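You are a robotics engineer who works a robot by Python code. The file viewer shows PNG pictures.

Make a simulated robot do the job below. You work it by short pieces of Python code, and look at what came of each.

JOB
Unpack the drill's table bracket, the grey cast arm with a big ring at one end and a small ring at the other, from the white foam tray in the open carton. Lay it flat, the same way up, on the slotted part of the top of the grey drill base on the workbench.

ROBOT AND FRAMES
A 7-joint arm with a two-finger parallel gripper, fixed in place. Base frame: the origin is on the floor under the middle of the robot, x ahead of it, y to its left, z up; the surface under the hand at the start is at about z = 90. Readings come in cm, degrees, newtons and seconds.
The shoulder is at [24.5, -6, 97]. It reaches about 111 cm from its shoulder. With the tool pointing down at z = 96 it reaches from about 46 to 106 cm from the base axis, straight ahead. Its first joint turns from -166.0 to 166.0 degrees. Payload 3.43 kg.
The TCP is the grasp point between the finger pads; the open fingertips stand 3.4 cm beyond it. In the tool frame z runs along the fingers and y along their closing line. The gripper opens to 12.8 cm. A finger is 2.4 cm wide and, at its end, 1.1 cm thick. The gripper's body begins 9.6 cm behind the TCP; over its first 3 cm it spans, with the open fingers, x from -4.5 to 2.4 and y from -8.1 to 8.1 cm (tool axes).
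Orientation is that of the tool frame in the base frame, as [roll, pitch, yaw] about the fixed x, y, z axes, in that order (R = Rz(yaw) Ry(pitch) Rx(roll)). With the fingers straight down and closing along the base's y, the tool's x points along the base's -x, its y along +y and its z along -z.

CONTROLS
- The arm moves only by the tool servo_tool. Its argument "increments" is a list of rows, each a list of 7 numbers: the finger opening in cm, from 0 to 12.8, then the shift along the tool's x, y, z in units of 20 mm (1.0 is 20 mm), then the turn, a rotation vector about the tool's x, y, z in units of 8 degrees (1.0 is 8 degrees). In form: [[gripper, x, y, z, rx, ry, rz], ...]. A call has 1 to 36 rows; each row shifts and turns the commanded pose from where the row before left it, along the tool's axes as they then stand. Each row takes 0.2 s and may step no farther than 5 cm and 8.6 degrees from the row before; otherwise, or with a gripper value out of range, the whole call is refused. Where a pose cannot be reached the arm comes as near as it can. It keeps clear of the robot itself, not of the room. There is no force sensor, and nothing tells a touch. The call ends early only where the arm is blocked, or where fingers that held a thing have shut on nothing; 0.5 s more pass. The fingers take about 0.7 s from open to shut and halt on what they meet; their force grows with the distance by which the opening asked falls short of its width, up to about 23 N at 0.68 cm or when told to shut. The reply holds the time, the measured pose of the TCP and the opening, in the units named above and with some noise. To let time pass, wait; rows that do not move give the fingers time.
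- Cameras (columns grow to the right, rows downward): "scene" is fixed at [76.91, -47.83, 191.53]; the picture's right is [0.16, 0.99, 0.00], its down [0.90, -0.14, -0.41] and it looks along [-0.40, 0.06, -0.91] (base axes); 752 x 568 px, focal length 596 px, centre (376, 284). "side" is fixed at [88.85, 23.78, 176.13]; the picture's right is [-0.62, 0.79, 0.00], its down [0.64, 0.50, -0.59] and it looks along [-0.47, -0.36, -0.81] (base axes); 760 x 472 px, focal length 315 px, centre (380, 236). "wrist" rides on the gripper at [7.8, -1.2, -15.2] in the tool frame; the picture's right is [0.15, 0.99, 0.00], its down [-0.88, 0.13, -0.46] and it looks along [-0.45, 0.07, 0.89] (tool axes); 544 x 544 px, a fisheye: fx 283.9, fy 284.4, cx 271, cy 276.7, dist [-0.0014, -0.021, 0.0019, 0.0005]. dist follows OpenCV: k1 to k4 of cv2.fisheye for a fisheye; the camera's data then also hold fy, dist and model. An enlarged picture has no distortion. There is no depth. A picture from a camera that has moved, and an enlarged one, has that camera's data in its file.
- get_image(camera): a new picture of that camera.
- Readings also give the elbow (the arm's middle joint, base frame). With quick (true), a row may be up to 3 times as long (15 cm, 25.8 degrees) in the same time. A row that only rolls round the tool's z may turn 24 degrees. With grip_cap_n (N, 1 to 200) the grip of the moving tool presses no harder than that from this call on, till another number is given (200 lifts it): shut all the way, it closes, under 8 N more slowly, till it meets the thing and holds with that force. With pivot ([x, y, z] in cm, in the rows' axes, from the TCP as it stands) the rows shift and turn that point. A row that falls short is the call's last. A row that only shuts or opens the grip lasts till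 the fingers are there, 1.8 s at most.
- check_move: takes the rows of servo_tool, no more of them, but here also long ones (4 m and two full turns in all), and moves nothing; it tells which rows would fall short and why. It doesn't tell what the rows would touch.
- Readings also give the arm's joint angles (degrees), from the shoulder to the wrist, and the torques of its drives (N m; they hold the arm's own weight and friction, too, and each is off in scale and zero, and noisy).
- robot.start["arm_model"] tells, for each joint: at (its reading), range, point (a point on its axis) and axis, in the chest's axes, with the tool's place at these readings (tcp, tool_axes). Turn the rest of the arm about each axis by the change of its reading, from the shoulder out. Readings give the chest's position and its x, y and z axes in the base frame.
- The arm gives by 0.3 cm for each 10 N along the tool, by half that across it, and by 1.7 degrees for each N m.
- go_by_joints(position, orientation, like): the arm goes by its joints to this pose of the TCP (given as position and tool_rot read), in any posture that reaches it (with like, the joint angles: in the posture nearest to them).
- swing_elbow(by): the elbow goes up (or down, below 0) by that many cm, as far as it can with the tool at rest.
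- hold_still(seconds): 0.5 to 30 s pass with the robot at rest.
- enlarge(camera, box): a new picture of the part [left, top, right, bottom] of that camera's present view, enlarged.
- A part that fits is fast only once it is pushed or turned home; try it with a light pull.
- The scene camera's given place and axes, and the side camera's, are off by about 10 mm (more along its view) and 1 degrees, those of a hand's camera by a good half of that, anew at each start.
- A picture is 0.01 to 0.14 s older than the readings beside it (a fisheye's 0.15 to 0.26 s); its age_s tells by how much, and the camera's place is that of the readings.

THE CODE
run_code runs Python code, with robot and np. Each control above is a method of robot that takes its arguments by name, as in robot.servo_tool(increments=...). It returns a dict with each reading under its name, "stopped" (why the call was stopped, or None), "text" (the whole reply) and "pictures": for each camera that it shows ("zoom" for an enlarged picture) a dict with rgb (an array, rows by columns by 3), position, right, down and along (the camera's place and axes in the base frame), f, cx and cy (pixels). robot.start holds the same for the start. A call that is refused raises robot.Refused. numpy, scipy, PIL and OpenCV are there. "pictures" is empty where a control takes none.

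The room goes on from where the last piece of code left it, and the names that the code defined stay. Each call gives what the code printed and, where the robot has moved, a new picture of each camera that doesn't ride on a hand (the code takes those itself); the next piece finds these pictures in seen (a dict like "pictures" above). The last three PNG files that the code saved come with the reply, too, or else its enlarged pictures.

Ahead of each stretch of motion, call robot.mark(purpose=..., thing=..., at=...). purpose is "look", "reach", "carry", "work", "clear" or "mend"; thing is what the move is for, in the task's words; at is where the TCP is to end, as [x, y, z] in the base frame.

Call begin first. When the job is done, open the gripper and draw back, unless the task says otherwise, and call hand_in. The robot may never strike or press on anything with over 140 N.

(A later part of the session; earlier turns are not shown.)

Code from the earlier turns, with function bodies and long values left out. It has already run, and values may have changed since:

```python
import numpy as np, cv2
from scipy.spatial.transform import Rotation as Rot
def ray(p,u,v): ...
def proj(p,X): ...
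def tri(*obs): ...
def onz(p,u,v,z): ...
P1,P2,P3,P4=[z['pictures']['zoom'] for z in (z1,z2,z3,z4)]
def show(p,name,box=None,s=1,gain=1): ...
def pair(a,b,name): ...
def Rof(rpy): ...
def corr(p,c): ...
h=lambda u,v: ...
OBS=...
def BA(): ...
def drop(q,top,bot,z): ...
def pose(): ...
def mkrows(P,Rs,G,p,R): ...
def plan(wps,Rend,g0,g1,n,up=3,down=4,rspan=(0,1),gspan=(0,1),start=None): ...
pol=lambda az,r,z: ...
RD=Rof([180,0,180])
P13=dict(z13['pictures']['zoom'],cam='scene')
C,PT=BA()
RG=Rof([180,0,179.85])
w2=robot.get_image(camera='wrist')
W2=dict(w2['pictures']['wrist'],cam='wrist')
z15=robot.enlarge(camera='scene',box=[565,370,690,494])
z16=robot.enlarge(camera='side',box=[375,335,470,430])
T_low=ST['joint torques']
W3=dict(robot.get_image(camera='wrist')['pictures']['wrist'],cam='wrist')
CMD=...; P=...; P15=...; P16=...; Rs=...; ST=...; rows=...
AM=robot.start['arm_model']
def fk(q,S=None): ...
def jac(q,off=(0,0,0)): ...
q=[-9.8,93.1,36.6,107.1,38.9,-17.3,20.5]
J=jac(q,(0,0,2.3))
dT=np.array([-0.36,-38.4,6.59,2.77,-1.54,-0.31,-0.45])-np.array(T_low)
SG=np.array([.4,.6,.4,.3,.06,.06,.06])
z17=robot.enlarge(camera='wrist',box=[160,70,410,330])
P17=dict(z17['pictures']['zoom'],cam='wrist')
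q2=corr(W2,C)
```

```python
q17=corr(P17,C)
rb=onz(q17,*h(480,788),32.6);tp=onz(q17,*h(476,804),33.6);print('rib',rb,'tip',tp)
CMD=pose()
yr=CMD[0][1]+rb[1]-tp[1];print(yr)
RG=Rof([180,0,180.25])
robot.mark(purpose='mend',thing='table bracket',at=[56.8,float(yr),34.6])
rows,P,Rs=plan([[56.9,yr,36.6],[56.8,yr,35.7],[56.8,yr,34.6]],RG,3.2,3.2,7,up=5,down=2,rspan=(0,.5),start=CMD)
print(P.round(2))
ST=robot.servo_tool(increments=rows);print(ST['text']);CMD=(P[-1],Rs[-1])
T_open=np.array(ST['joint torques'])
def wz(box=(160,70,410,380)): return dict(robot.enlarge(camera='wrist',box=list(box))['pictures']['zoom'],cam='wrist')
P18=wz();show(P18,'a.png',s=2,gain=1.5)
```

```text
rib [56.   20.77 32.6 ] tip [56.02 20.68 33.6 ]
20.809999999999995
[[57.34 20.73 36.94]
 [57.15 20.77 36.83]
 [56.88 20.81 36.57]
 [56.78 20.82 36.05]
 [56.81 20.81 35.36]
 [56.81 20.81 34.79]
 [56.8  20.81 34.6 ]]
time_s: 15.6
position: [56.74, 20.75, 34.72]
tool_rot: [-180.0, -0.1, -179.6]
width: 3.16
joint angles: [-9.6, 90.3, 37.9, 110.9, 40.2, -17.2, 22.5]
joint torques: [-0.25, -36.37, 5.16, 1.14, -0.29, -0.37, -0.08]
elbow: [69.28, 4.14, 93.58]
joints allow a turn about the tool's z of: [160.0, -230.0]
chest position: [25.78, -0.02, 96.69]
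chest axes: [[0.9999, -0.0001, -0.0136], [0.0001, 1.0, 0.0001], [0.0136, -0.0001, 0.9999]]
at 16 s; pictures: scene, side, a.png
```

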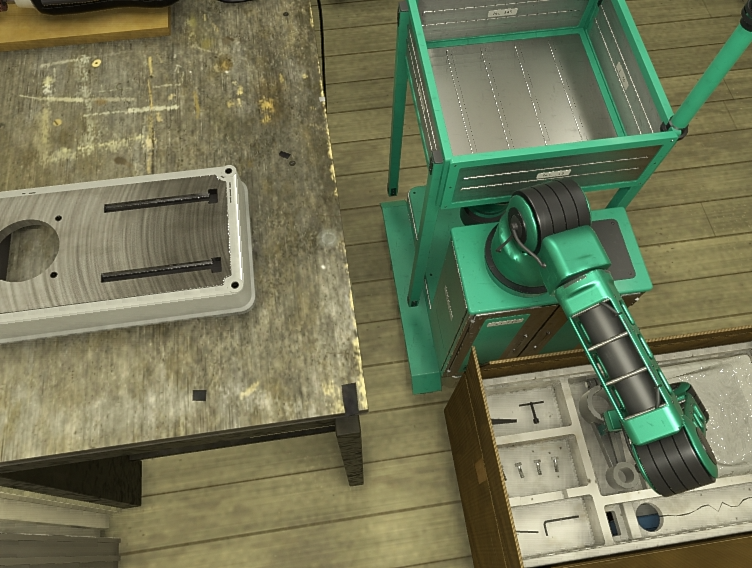

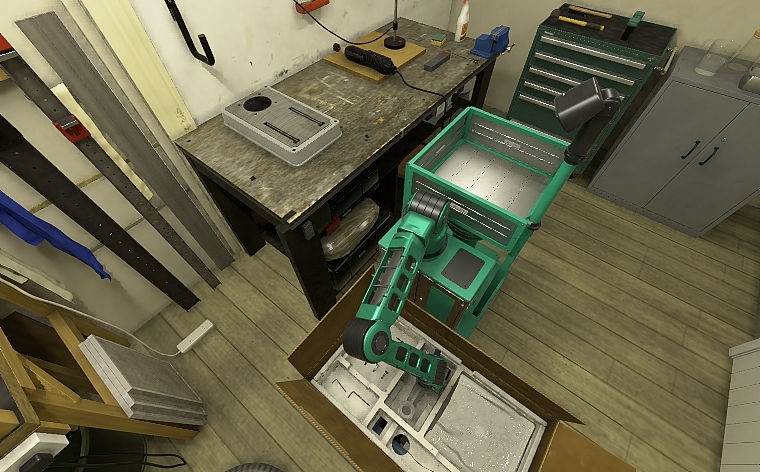

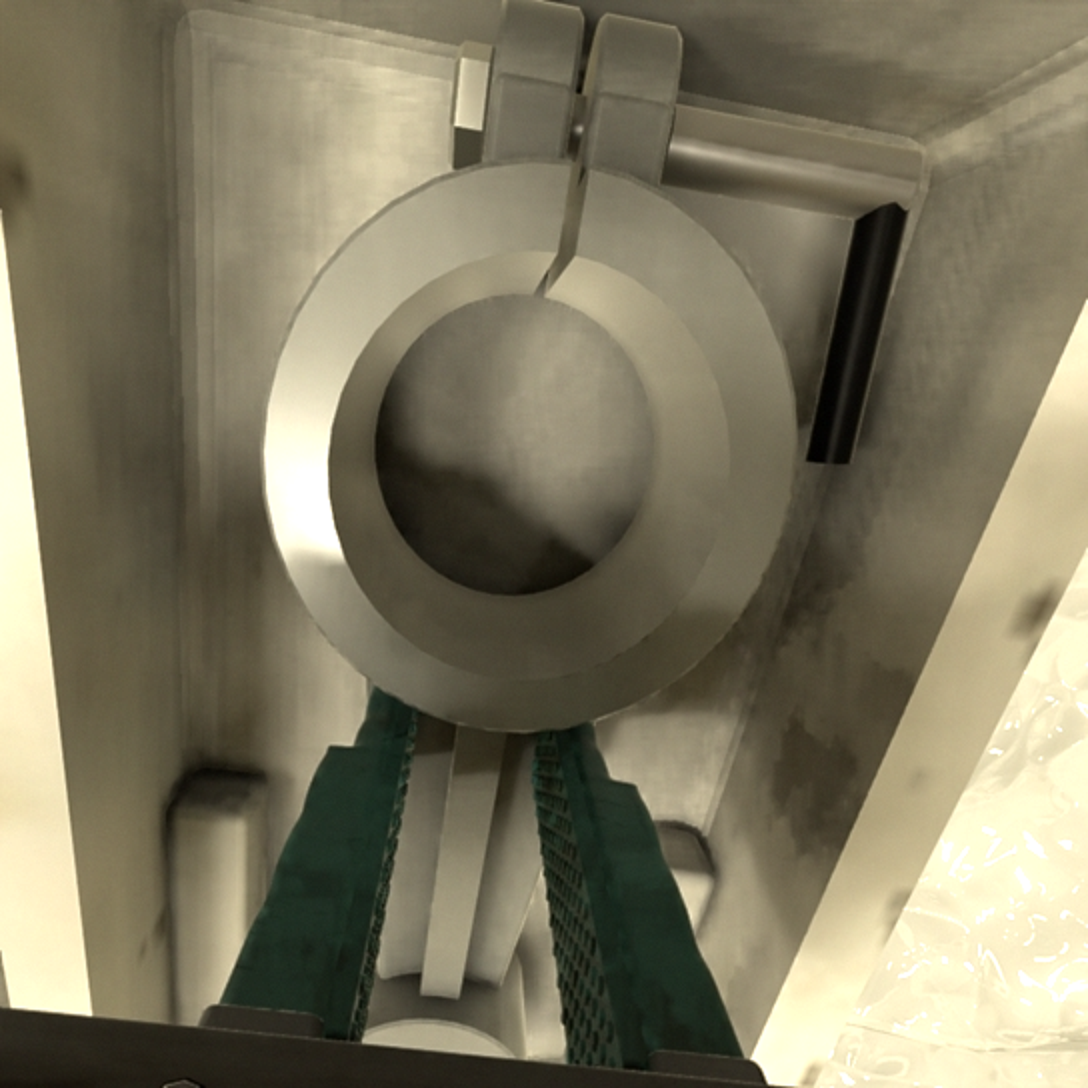

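```python
def brief(S): print(S['time_s'],S['position'],S['tool_rot'],S['width'],S['joint torques'],S['stopped'])
def go(rows,**k):
    global ST,CMD
    ST=robot.servo_tool(increments=rows,**k);p,R=CMD
    for r in rows:
        p=p+R@(np.array(r[1:4])*2);R=R@Rot.from_rotvec(np.radians(np.array(r[4:7])*8)).as_matrix()
    CMD=(p,R) if not ST['stopped'] else pose()
    brief(ST)
up=lambda g,*d:[[g,0,0,-x/2,0,0,0] for x in d]
robot.mark(purpose='mend',thing='table bracket',at=[56.8,20.8,35.6])
go(up(0,.15,0,0,0,0,0));T_cl=np.array(ST['joint torques'])
P19=wz();show(P19,'a.png',s=2,gain=1.5)
go(up(0,.15,.25,.25,.2));T_l1=np.array(ST['joint torques'])
P20=wz();show(P20,'b.png',s=2,gain=1.5)
J=jac(ST['joint angles'],(0,0,2.8));T_free=np.array([-.3,-38.5,5.45,2.7,0,0,0])
for T in (T_open,T_cl,T_l1): print(np.linalg.lstsq(J/SG[:,None],(T-T_free)/SG,rcond=None)[0].round(2))
```

```text
16.9 [56.86, 20.74, 34.82] [-180.0, -0.2, -179.6] 1.22 [0.33, -37.85, 4.52, 3.04, 0.3, 0.1, -0.08] None
18.2 [56.73, 20.7, 34.94] [-180.0, -0.1, -179.6] 1.22 [-0.56, -45.55, 8.65, 5.21, -0.53, 0.16, -0.37] None
[ 1.55  1.81 -7.31 -0.14  0.17  0.07]
[-0.13 -2.09 -0.76  0.43  0.01  0.08]
[-0.43 -2.52 19.03  1.42  0.42  0.39]
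at 18 s; pictures: scene, side, a.png, b.png
```

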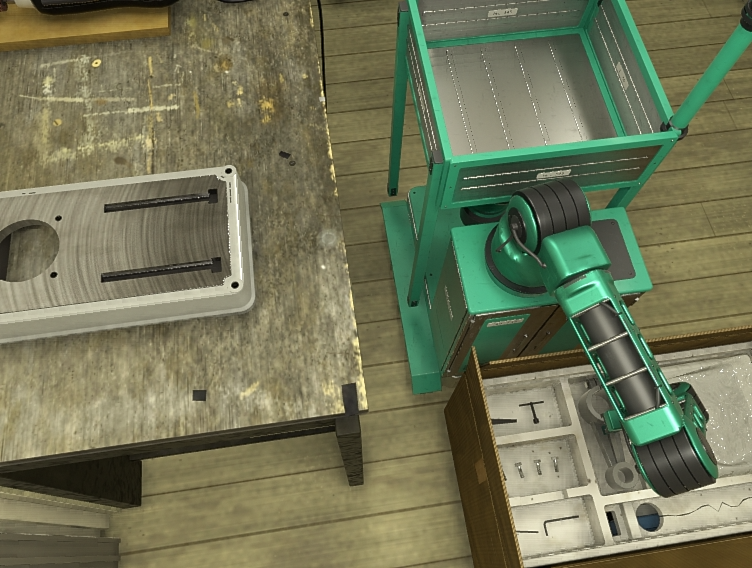

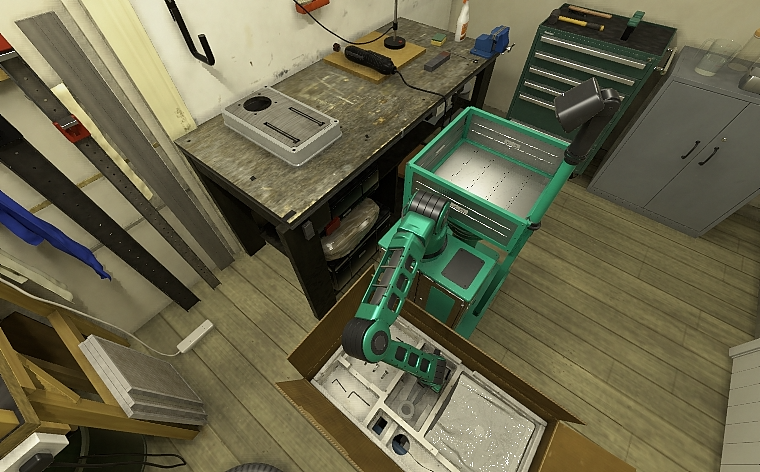

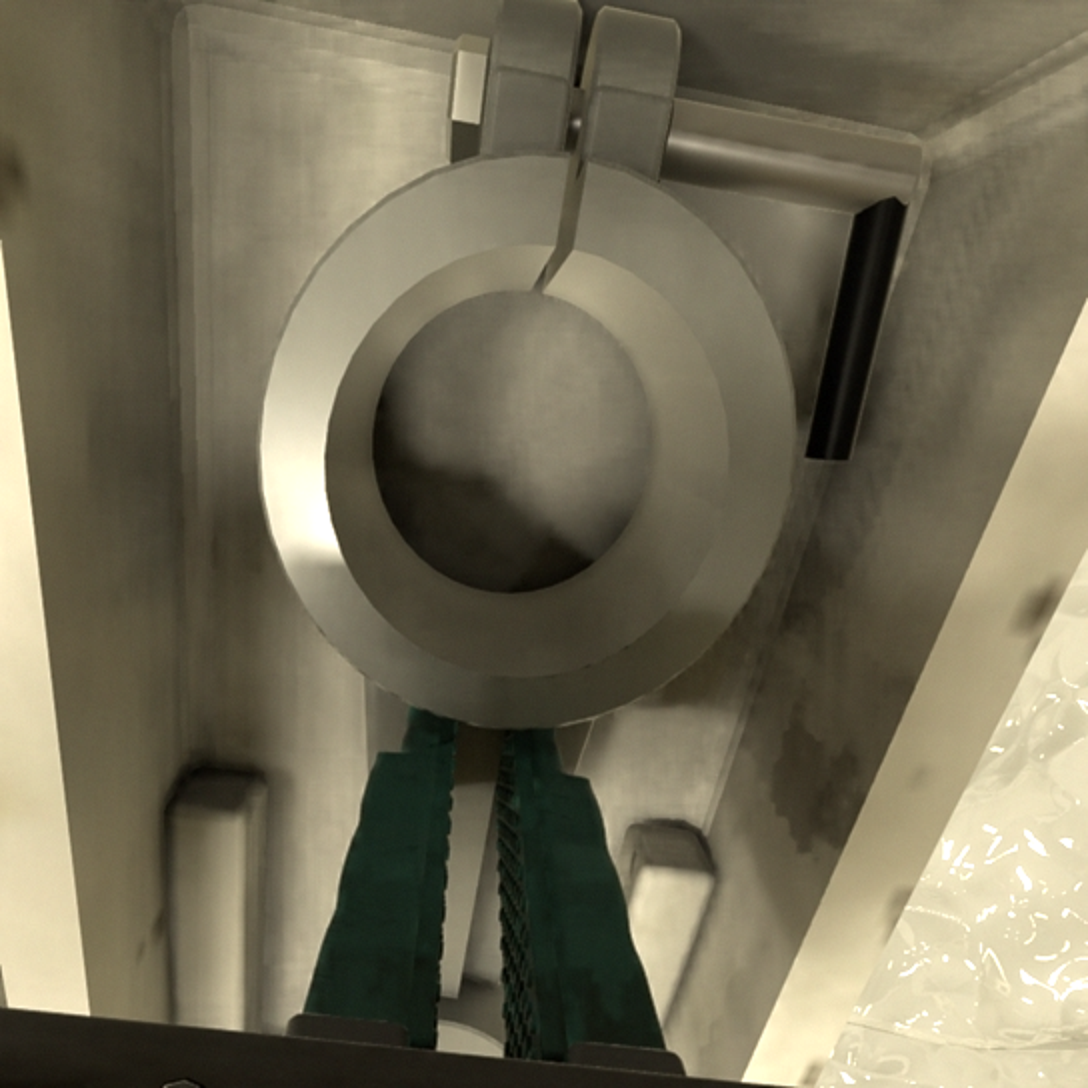

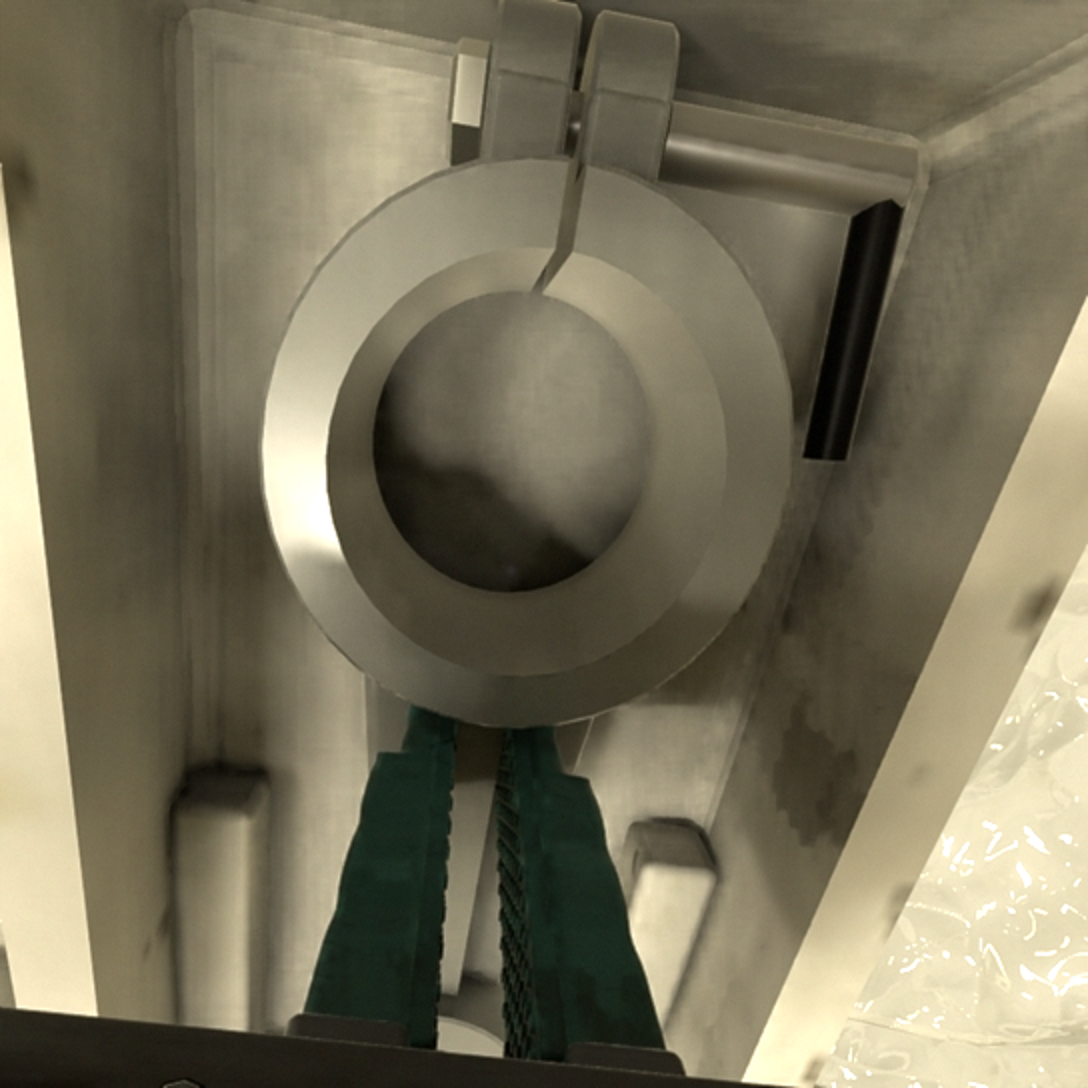

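```python
def wrench(S,T0=None,off=(0,0,2.8)):
    J=jac(S['joint angles'],off);return np.linalg.lstsq(J/SG[:,None],(np.array(S['joint torques'])-(T_free if T0 is None else T0))/SG,rcond=None)[0].round(2)
def sz(): return dict(robot.enlarge(camera='scene',box=[565,370,690,494])['pictures']['zoom'],cam='scene')
def dz(): return dict(robot.enlarge(camera='side',box=[375,335,470,430])['pictures']['zoom'],cam='side')
S=robot.hold_still(seconds=0.5);brief(S);print(wrench(S))
P21=wz();P22=sz();P23=dz();show(P21,'a.png',s=2,gain=1.5);pair(P22,P23,'b.png')
def track(a,b,pts,win=21):
    g=lambda p:cv2.cvtColor(p['rgb'],cv2.COLOR_RGB2GRAY)
    A=g(a).astype(np.float32);B=g(b).astype(np.float32);out=[]
    for u,v in pts:
        u=int(u);v=int(v);w=win//2;m=min(14,u-w,v-w)
        r=cv2.matchTemplate(B[v-w-m:v+w+m+1,u-w-m:u+w+m+1],A[v-w:v+w+1,u-w:u+w+1],cv2.TM_CCOEFF_NORMED)
        r=cv2.resize(r,None,fx=10,fy=10,interpolation=cv2.INTER_LANCZOS4);j,i=np.unravel_index(r.argmax(),r.shape)
        out.append((round((i+.5)/10-.5-m,1),round((j+.5)/10-.5-m,1)))
    return np.array(out).tolist()
pts=[(290,78),(283,124),(270,145),(413,229),(222,497),(108,395),(335,425)]
print(track(P19,P20,pts));print(track(P20,P21,pts))
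print(track(P15,P22,[(192,68),(222,240),(308,441),(350,458),(372,510),(45,405)]))
```

```text
18.7 [56.74, 20.74, 34.96] [-180.0, -0.1, -179.5] 1.22 [-0.73, -46.4, 8.44, 4.99, -0.55, 0.42, -0.14] None
[ 0.22 -1.74 19.7   1.02  0.79  0.16]
[[-0.3, 1.8], [-0.2, 0.9], [-0.1, 0.4], [-1.2, 0.2], [-0.1, -1.6], [3.4, -0.8], [-0.2, -1.2]]
[[-0.4, 0.8], [-0.4, 0.7], [-0.1, 0.2], [-0.8, -0.1], [-0.1, -1.1], [4.8, 0.4], [0.1, -0.1]]
[[-2.1, 0.2], [-2.1, 0.2], [-1.8, 0.2], [-2.1, 0.1], [-1.8, 0.2], [-0.1, 0.1]]
at 19 s; pictures: scene, side, a.png, b.png
```

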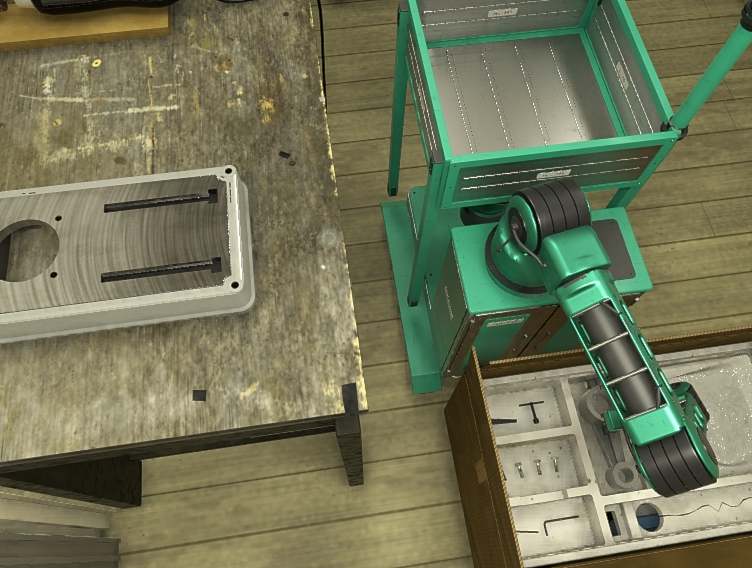

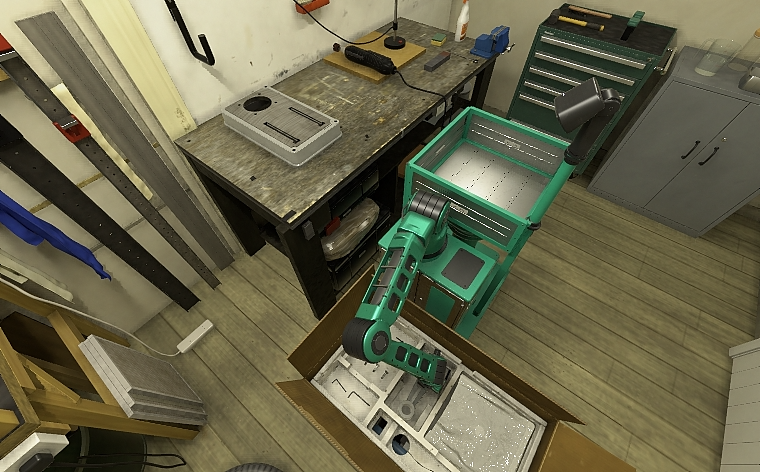

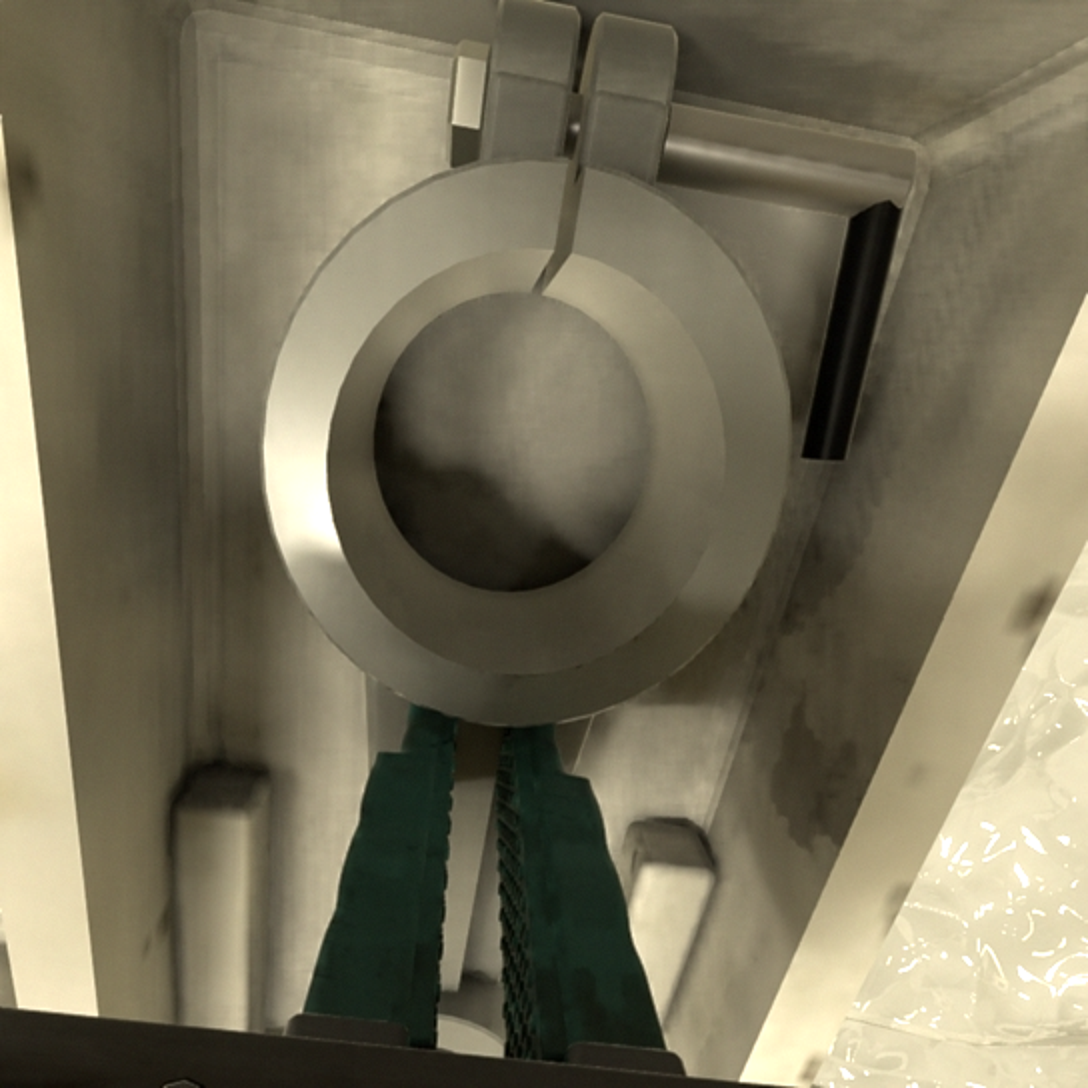

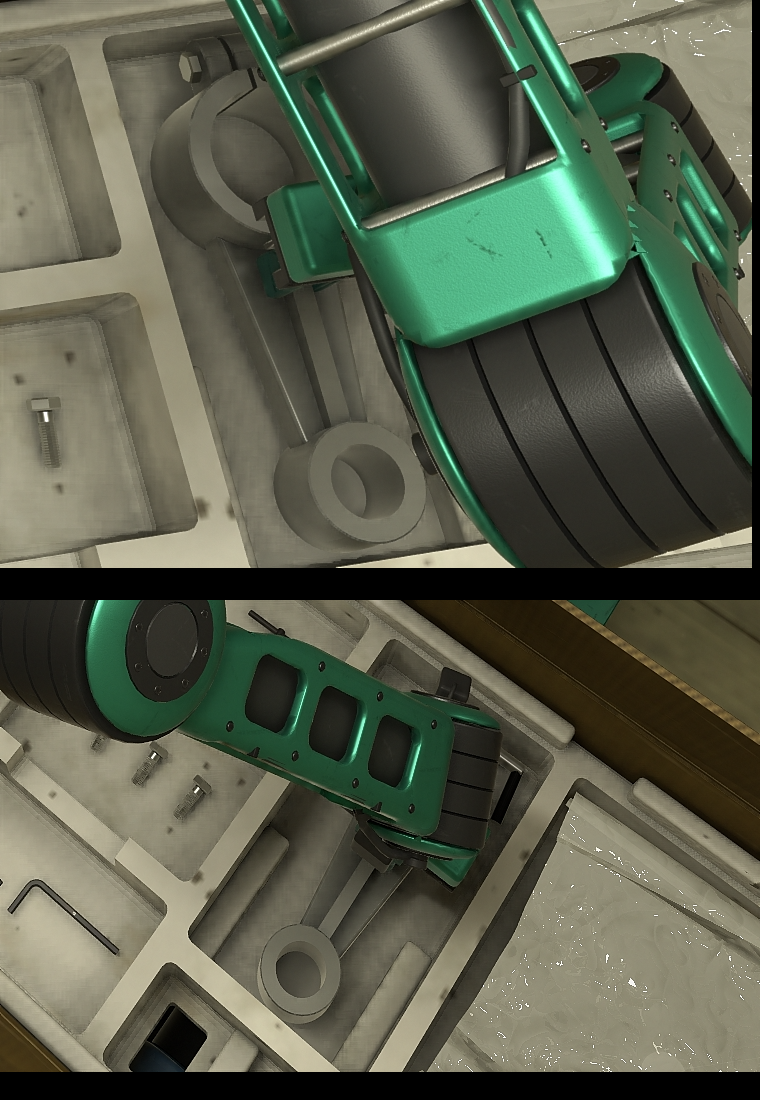

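```python
P21b=wz();print(track(P21,P21b,pts))
robot.mark(purpose='mend',thing='table bracket',at=[56.8,20.8,35.9])
go(up(0,.15,.15,0));print(wrench(ST))
P24=wz();P25=sz()
print(track(P21b,P24,pts));print(track(P22,P25,[(192,68),(222,240),(308,441),(350,458),(372,510),(45,405)]))
show(P24,'a.png',s=2,gain=1.5)
```

```text
[[-0.1, 0.1], [0.1, -0.1], [0.1, -0.1], [-0.1, -0.1], [-0.1, -0.1], [0.1, 0.1], [0.1, 0.1]]
19.3 [56.93, 20.78, 35.36] [180.0, -0.2, -179.5] 1.21 [-0.97, -46.14, 8.22, 5.2, 0.3, 0.08, 0.19] None
[-2.260e+00 -1.350e+00  2.064e+01  2.000e-02 -6.500e-01 -1.800e-01]
[[-0.6, 2.4], [-0.4, 1.3], [-0.2, 0.8], [-2.2, -0.2], [0.2, -2.1], [-0.2, -0.9], [-0.3, -1.9]]
[[1.9, 0.1], [2.1, -0.2], [2.6, -0.1], [2.9, -0.2], [2.6, -0.6], [-0.1, 0.1]]
at 19 s; pictures: scene, side, a.png
```

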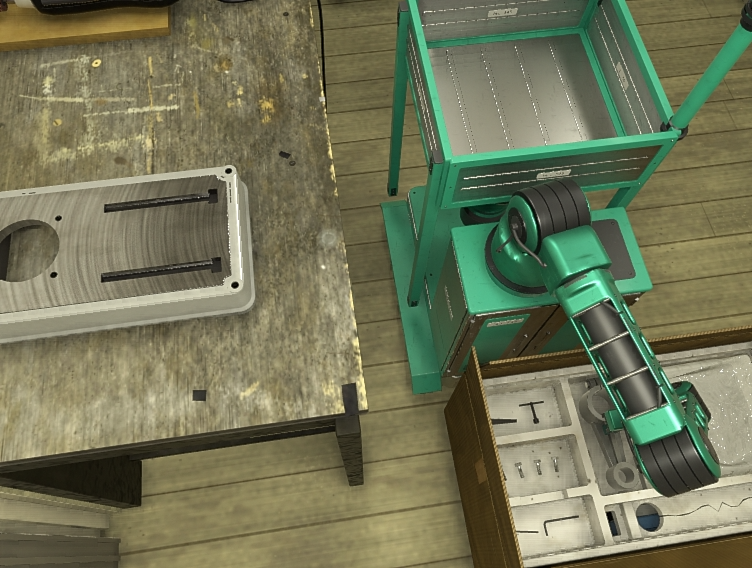

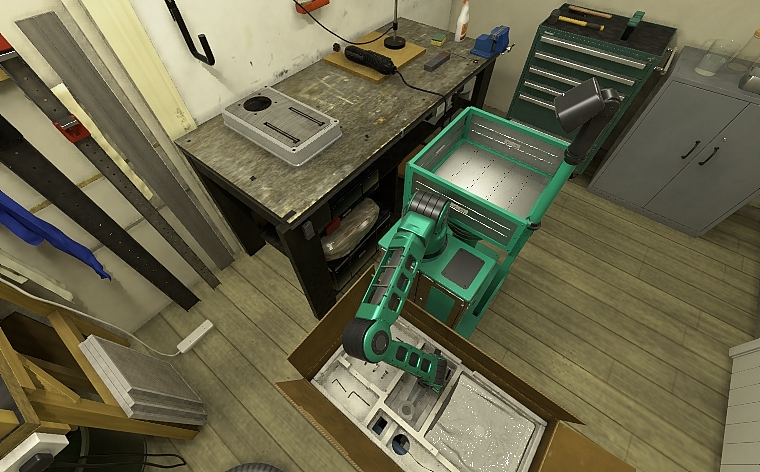

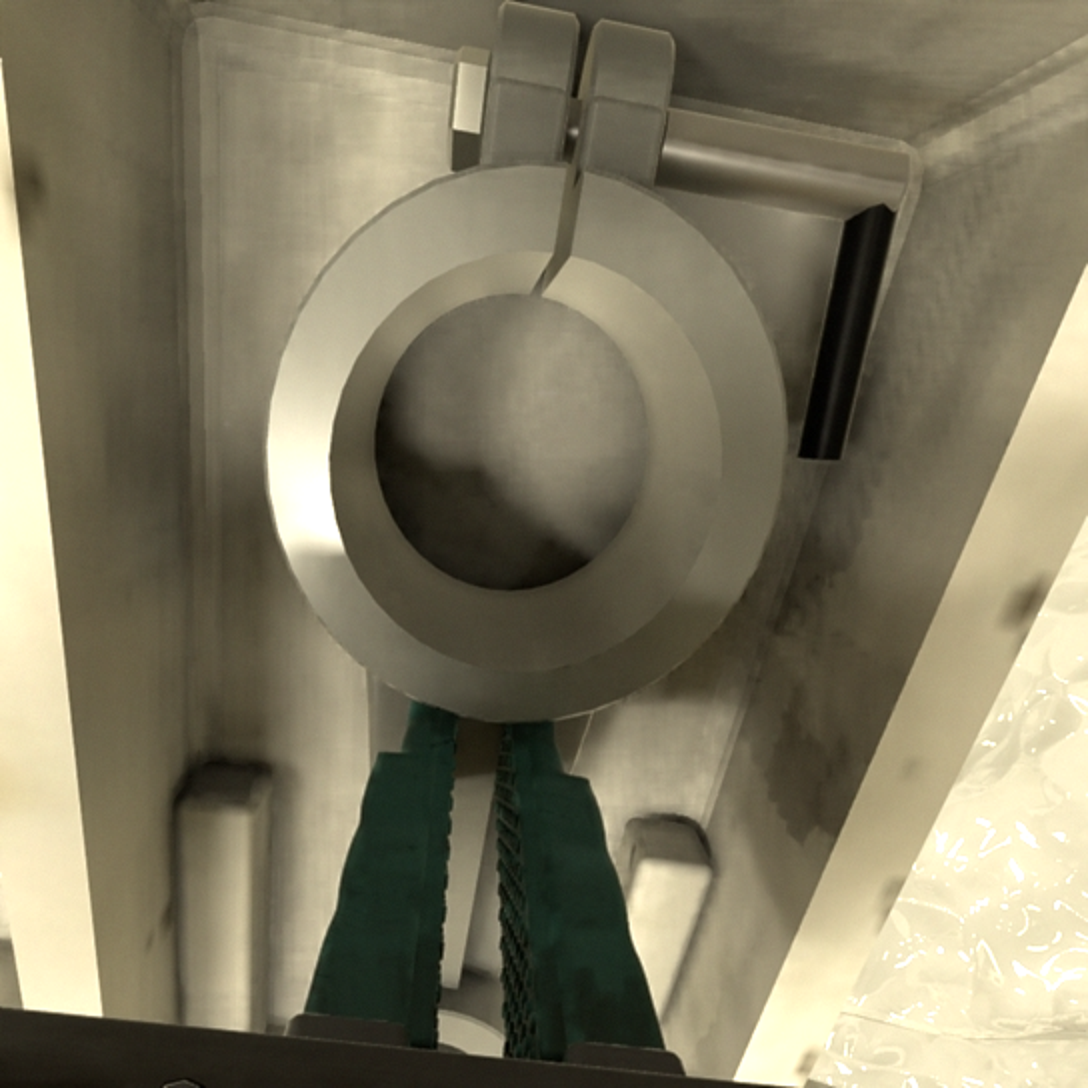

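```python
robot.mark(purpose='mend',thing='table bracket',at=[68.8,18.55,32.0])
rows,P,Rs=plan([[58.3,20.7,37.8],[63.5,19.6,39.0],[68.8,18.55,38.2]],RG,2.8,2.8,8,up=2,down=3,start=CMD)
go([[2.8,0,0,0,0,0,0]]+rows)
print(ST['joint angles'],ST['elbow']);T_free2=np.array(ST['joint torques'])
P26=wz((180,170,400,390));show(P26,'a.png',s=2,gain=1.5)
W5=dict(robot.get_image(camera='wrist')['pictures']['wrist'],cam='wrist');show(W5,'b.png',s=2,gain=1.3)
P27=sz();P28=dz();pair(P27,P28,'c.png')
```

```text
21.9 [68.87, 18.43, 38.17] [-179.9, 0.0, -179.6] 2.79 [-0.17, -42.55, 5.29, 0.17, -0.03, -0.03, 0.07] None
[-3.3, 84.3, 37.8, 102.5, 37.9, -5.1, 10.4] [69.73, -0.9, 98.31]
at 22 s; pictures: scene, side, a.png, b.png, c.png
```

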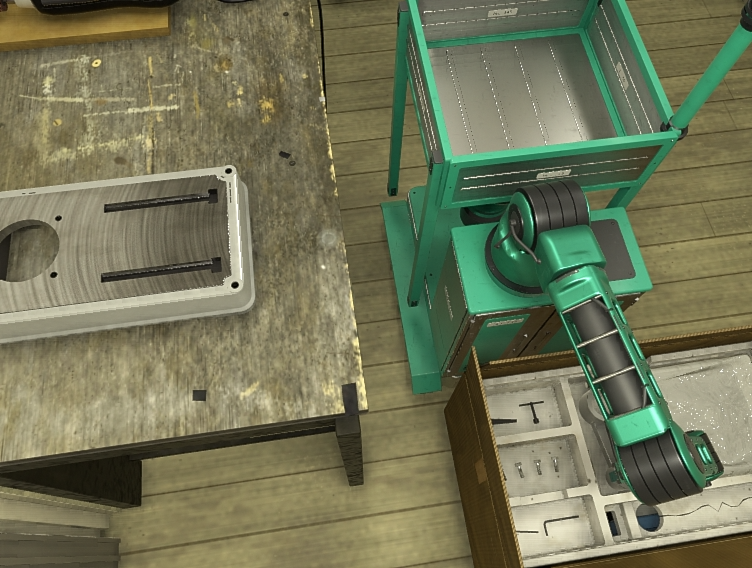

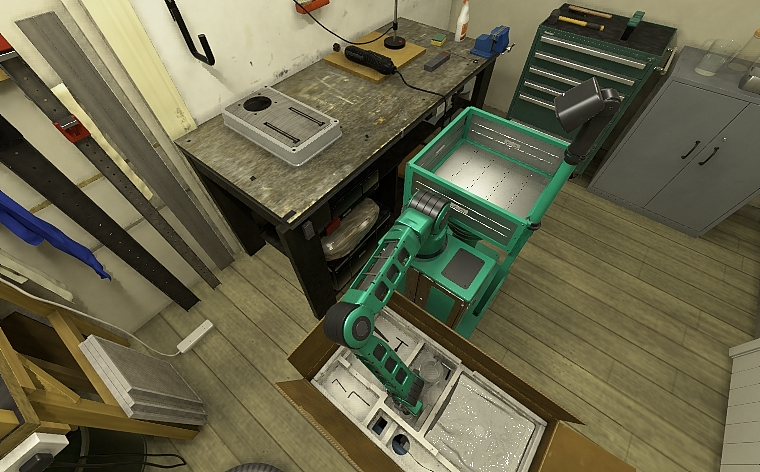

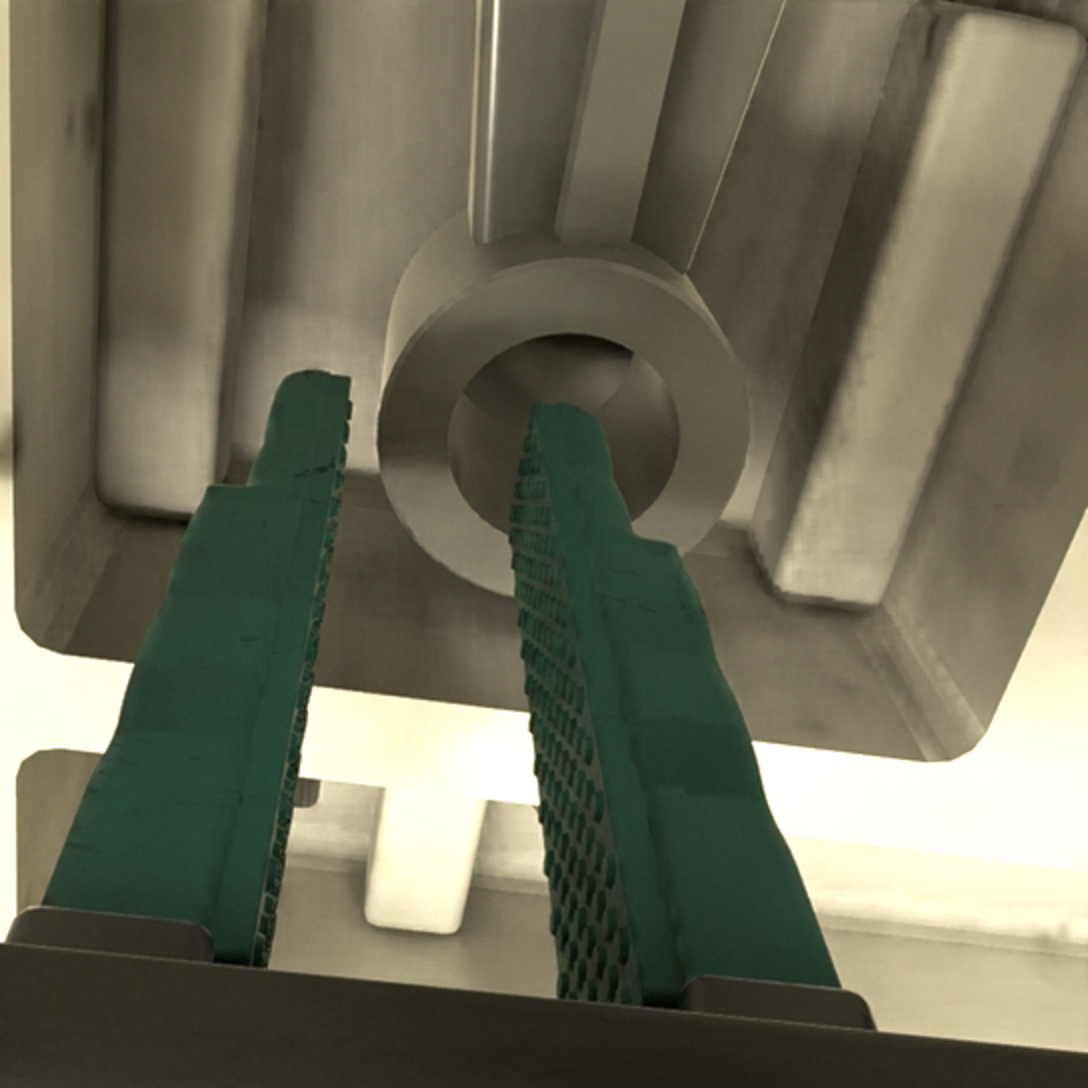

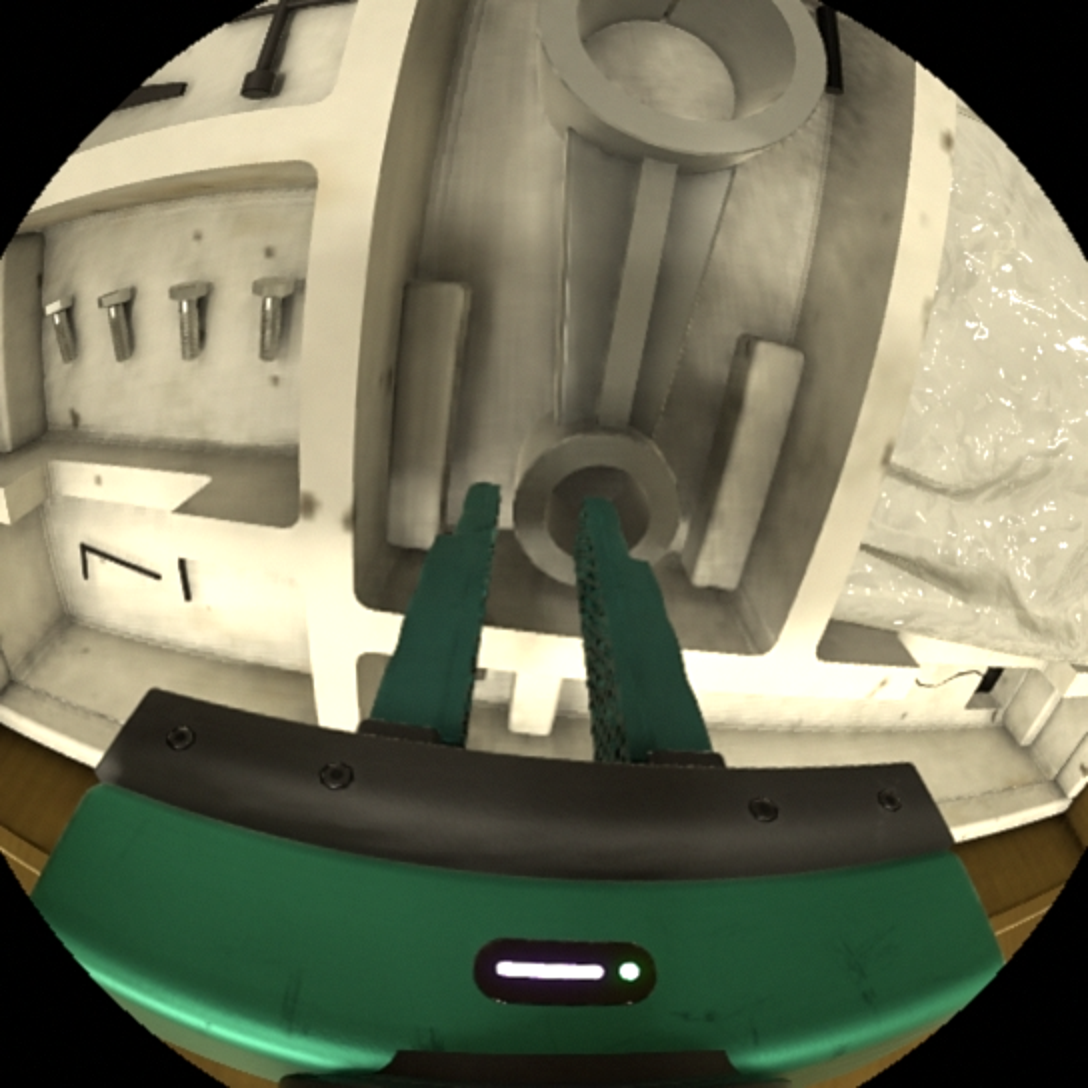

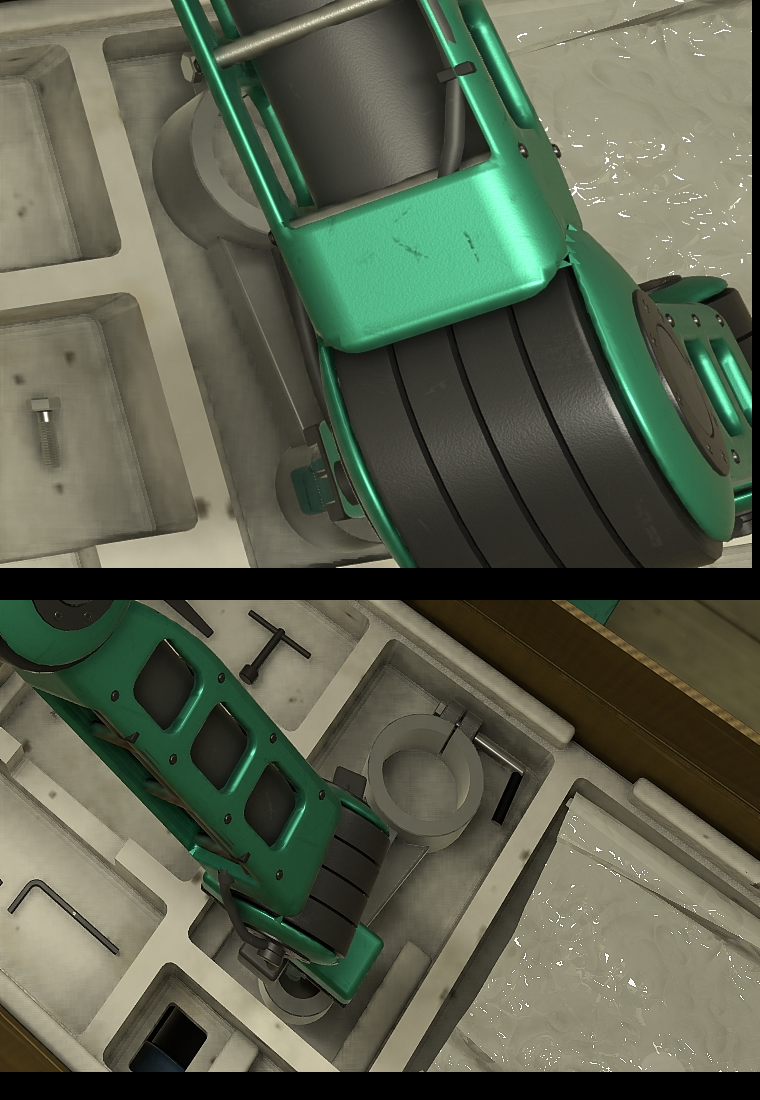

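```python
def circ(q,pts,z):
    X=np.array([ray(q,*h(*a))[0]+ray(q,*h(*a))[1]*(z-q['position'][2])/ray(q,*h(*a))[1][2] for a in pts])[:,:2]
    s=np.linalg.lstsq(np.c_[2*X,np.ones(len(X))],(X**2).sum(1),rcond=None)[0];return s[:2].round(2),round(float(np.sqrt(s[2]+s[0]**2+s[1]**2)),2)
q26=corr(P26,C)
inner=[(447,435),(466,388),(570,333),(634,352),(680,432),(634,526),(508,533)]
outer=[(377,435),(414,536),(512,596),(681,556),(750,430),(580,259)]
for z in (33.3,33.6): print(z,circ(q26,inner,z),circ(q26,outer,z))
zt=ST['position'][2]-3.4
print('tips',[onz(q26,*h(*a),zt) for a in[(352,378),(533,405),(509,533),(287,377),(595,413)]])
o,d=ray(q26,*h(677,545));x=ST['position'][0]-1.2;print('step R',o+d*(x-o[0])/d[0]-ST['position'])
o,d=ray(q26,*h(207,486));print('step L',o+d*(x-o[0])/d[0]-ST['position'])
o,d=ray(q26,*h(634,536));print('step R in',o+d*(x-o[0])/d[0]-ST['position'])
c=circ(q26,inner,33.45)[0];uv=proj(q26,[*c,33.45])[0]
print(tri((q26,*uv),(corr(P25,C),370.5,482)))
for z in (28,28.3): print('bottom',z,circ(q26,[(466,394),(490,413),(524,424),(592,413),(620,388),(634,355)],z))
```

```text
33.3 (array([68.87, 20.96]), 2.06) (array([68.81, 20.92]), 3.28)
33.6 (array([68.75, 20.91]), 2.03) (array([68.68, 20.87]), 3.23)
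tips [array([67.62, 17.1 , 34.77]), array([67.64, 20.05, 34.77]), array([70.01, 20.09, 34.77]), array([67.76, 16.08, 34.77]), array([67.63, 21.07, 34.77])]
step R [-1.2         3.26846843  0.83877791]
step L [-1.2        -2.91410019  0.9752595 ]
step R in [-1.2         2.69955552  0.74641341]
(array([68.76, 20.94, 33.66]), [0.06, 0.06])
bottom 28 (array([68.73, 20.95]), 2.05)
bottom 28.3 (array([68.63, 20.91]), 2.02)
at 22 s; pictures: none, as the robot has not moved
```

```python
robot.mark(purpose='reach',thing='table bracket',at=[68.74,18.45,31.9])
rows,P,Rs=plan([[68.74,18.45,31.9]],RG,2.8,2.8,6,up=2,down=3,start=CMD)
go(rows);T_free=np.array(ST['joint torques']);print(ST['joint angles'])
if abs(ST['position'][2]-31.9)<.35:
    go(up(0,0,0))
    W6=dict(robot.get_image(camera='wrist')['pictures']['wrist'],cam='wrist');show(W6,'a.png',s=2,gain=1.3)
    robot.mark(purpose='carry',thing='table bracket',at=[24,-68,101.3])
    go(up(0,.3,.7,1,1,.7,.3,0));print(wrench(ST,off=(0,2.45,1)))
    W7=dict(robot.get_image(camera='wrist')['pictures']['wrist'],cam='wrist');show(W7,'b.png',s=2,gain=1.3)
    P27=sz();P28=dz();pair(P27,P28,'c.png')
```

```text
23.4 [68.78, 18.46, 31.91] [-179.8, 0.1, -179.6] 2.79 [-0.18, -41.8, 5.54, 0.52, -0.01, 0.02, 0.04] None
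[-5.2, 90.8, 34.6, 95.5, 35.0, -6.3, 7.9]
24.4 [68.76, 18.32, 31.8] [-179.9, 0.0, -179.6] 1.55 [-2.46, -42.2, 5.35, 0.63, 0.9, 0.4, 0.45] None
25.9 [68.71, 18.44, 35.43] [-179.2, 3.7, -179.1] 1.69 [-0.19, -49.93, 8.84, 2.27, -1.11, 1.17, 0.05] None
[-0.88 -2.44 19.61  1.29  1.56  0.1 ]
at 26 s; pictures: scene, side, a.png, b.png, c.png
```

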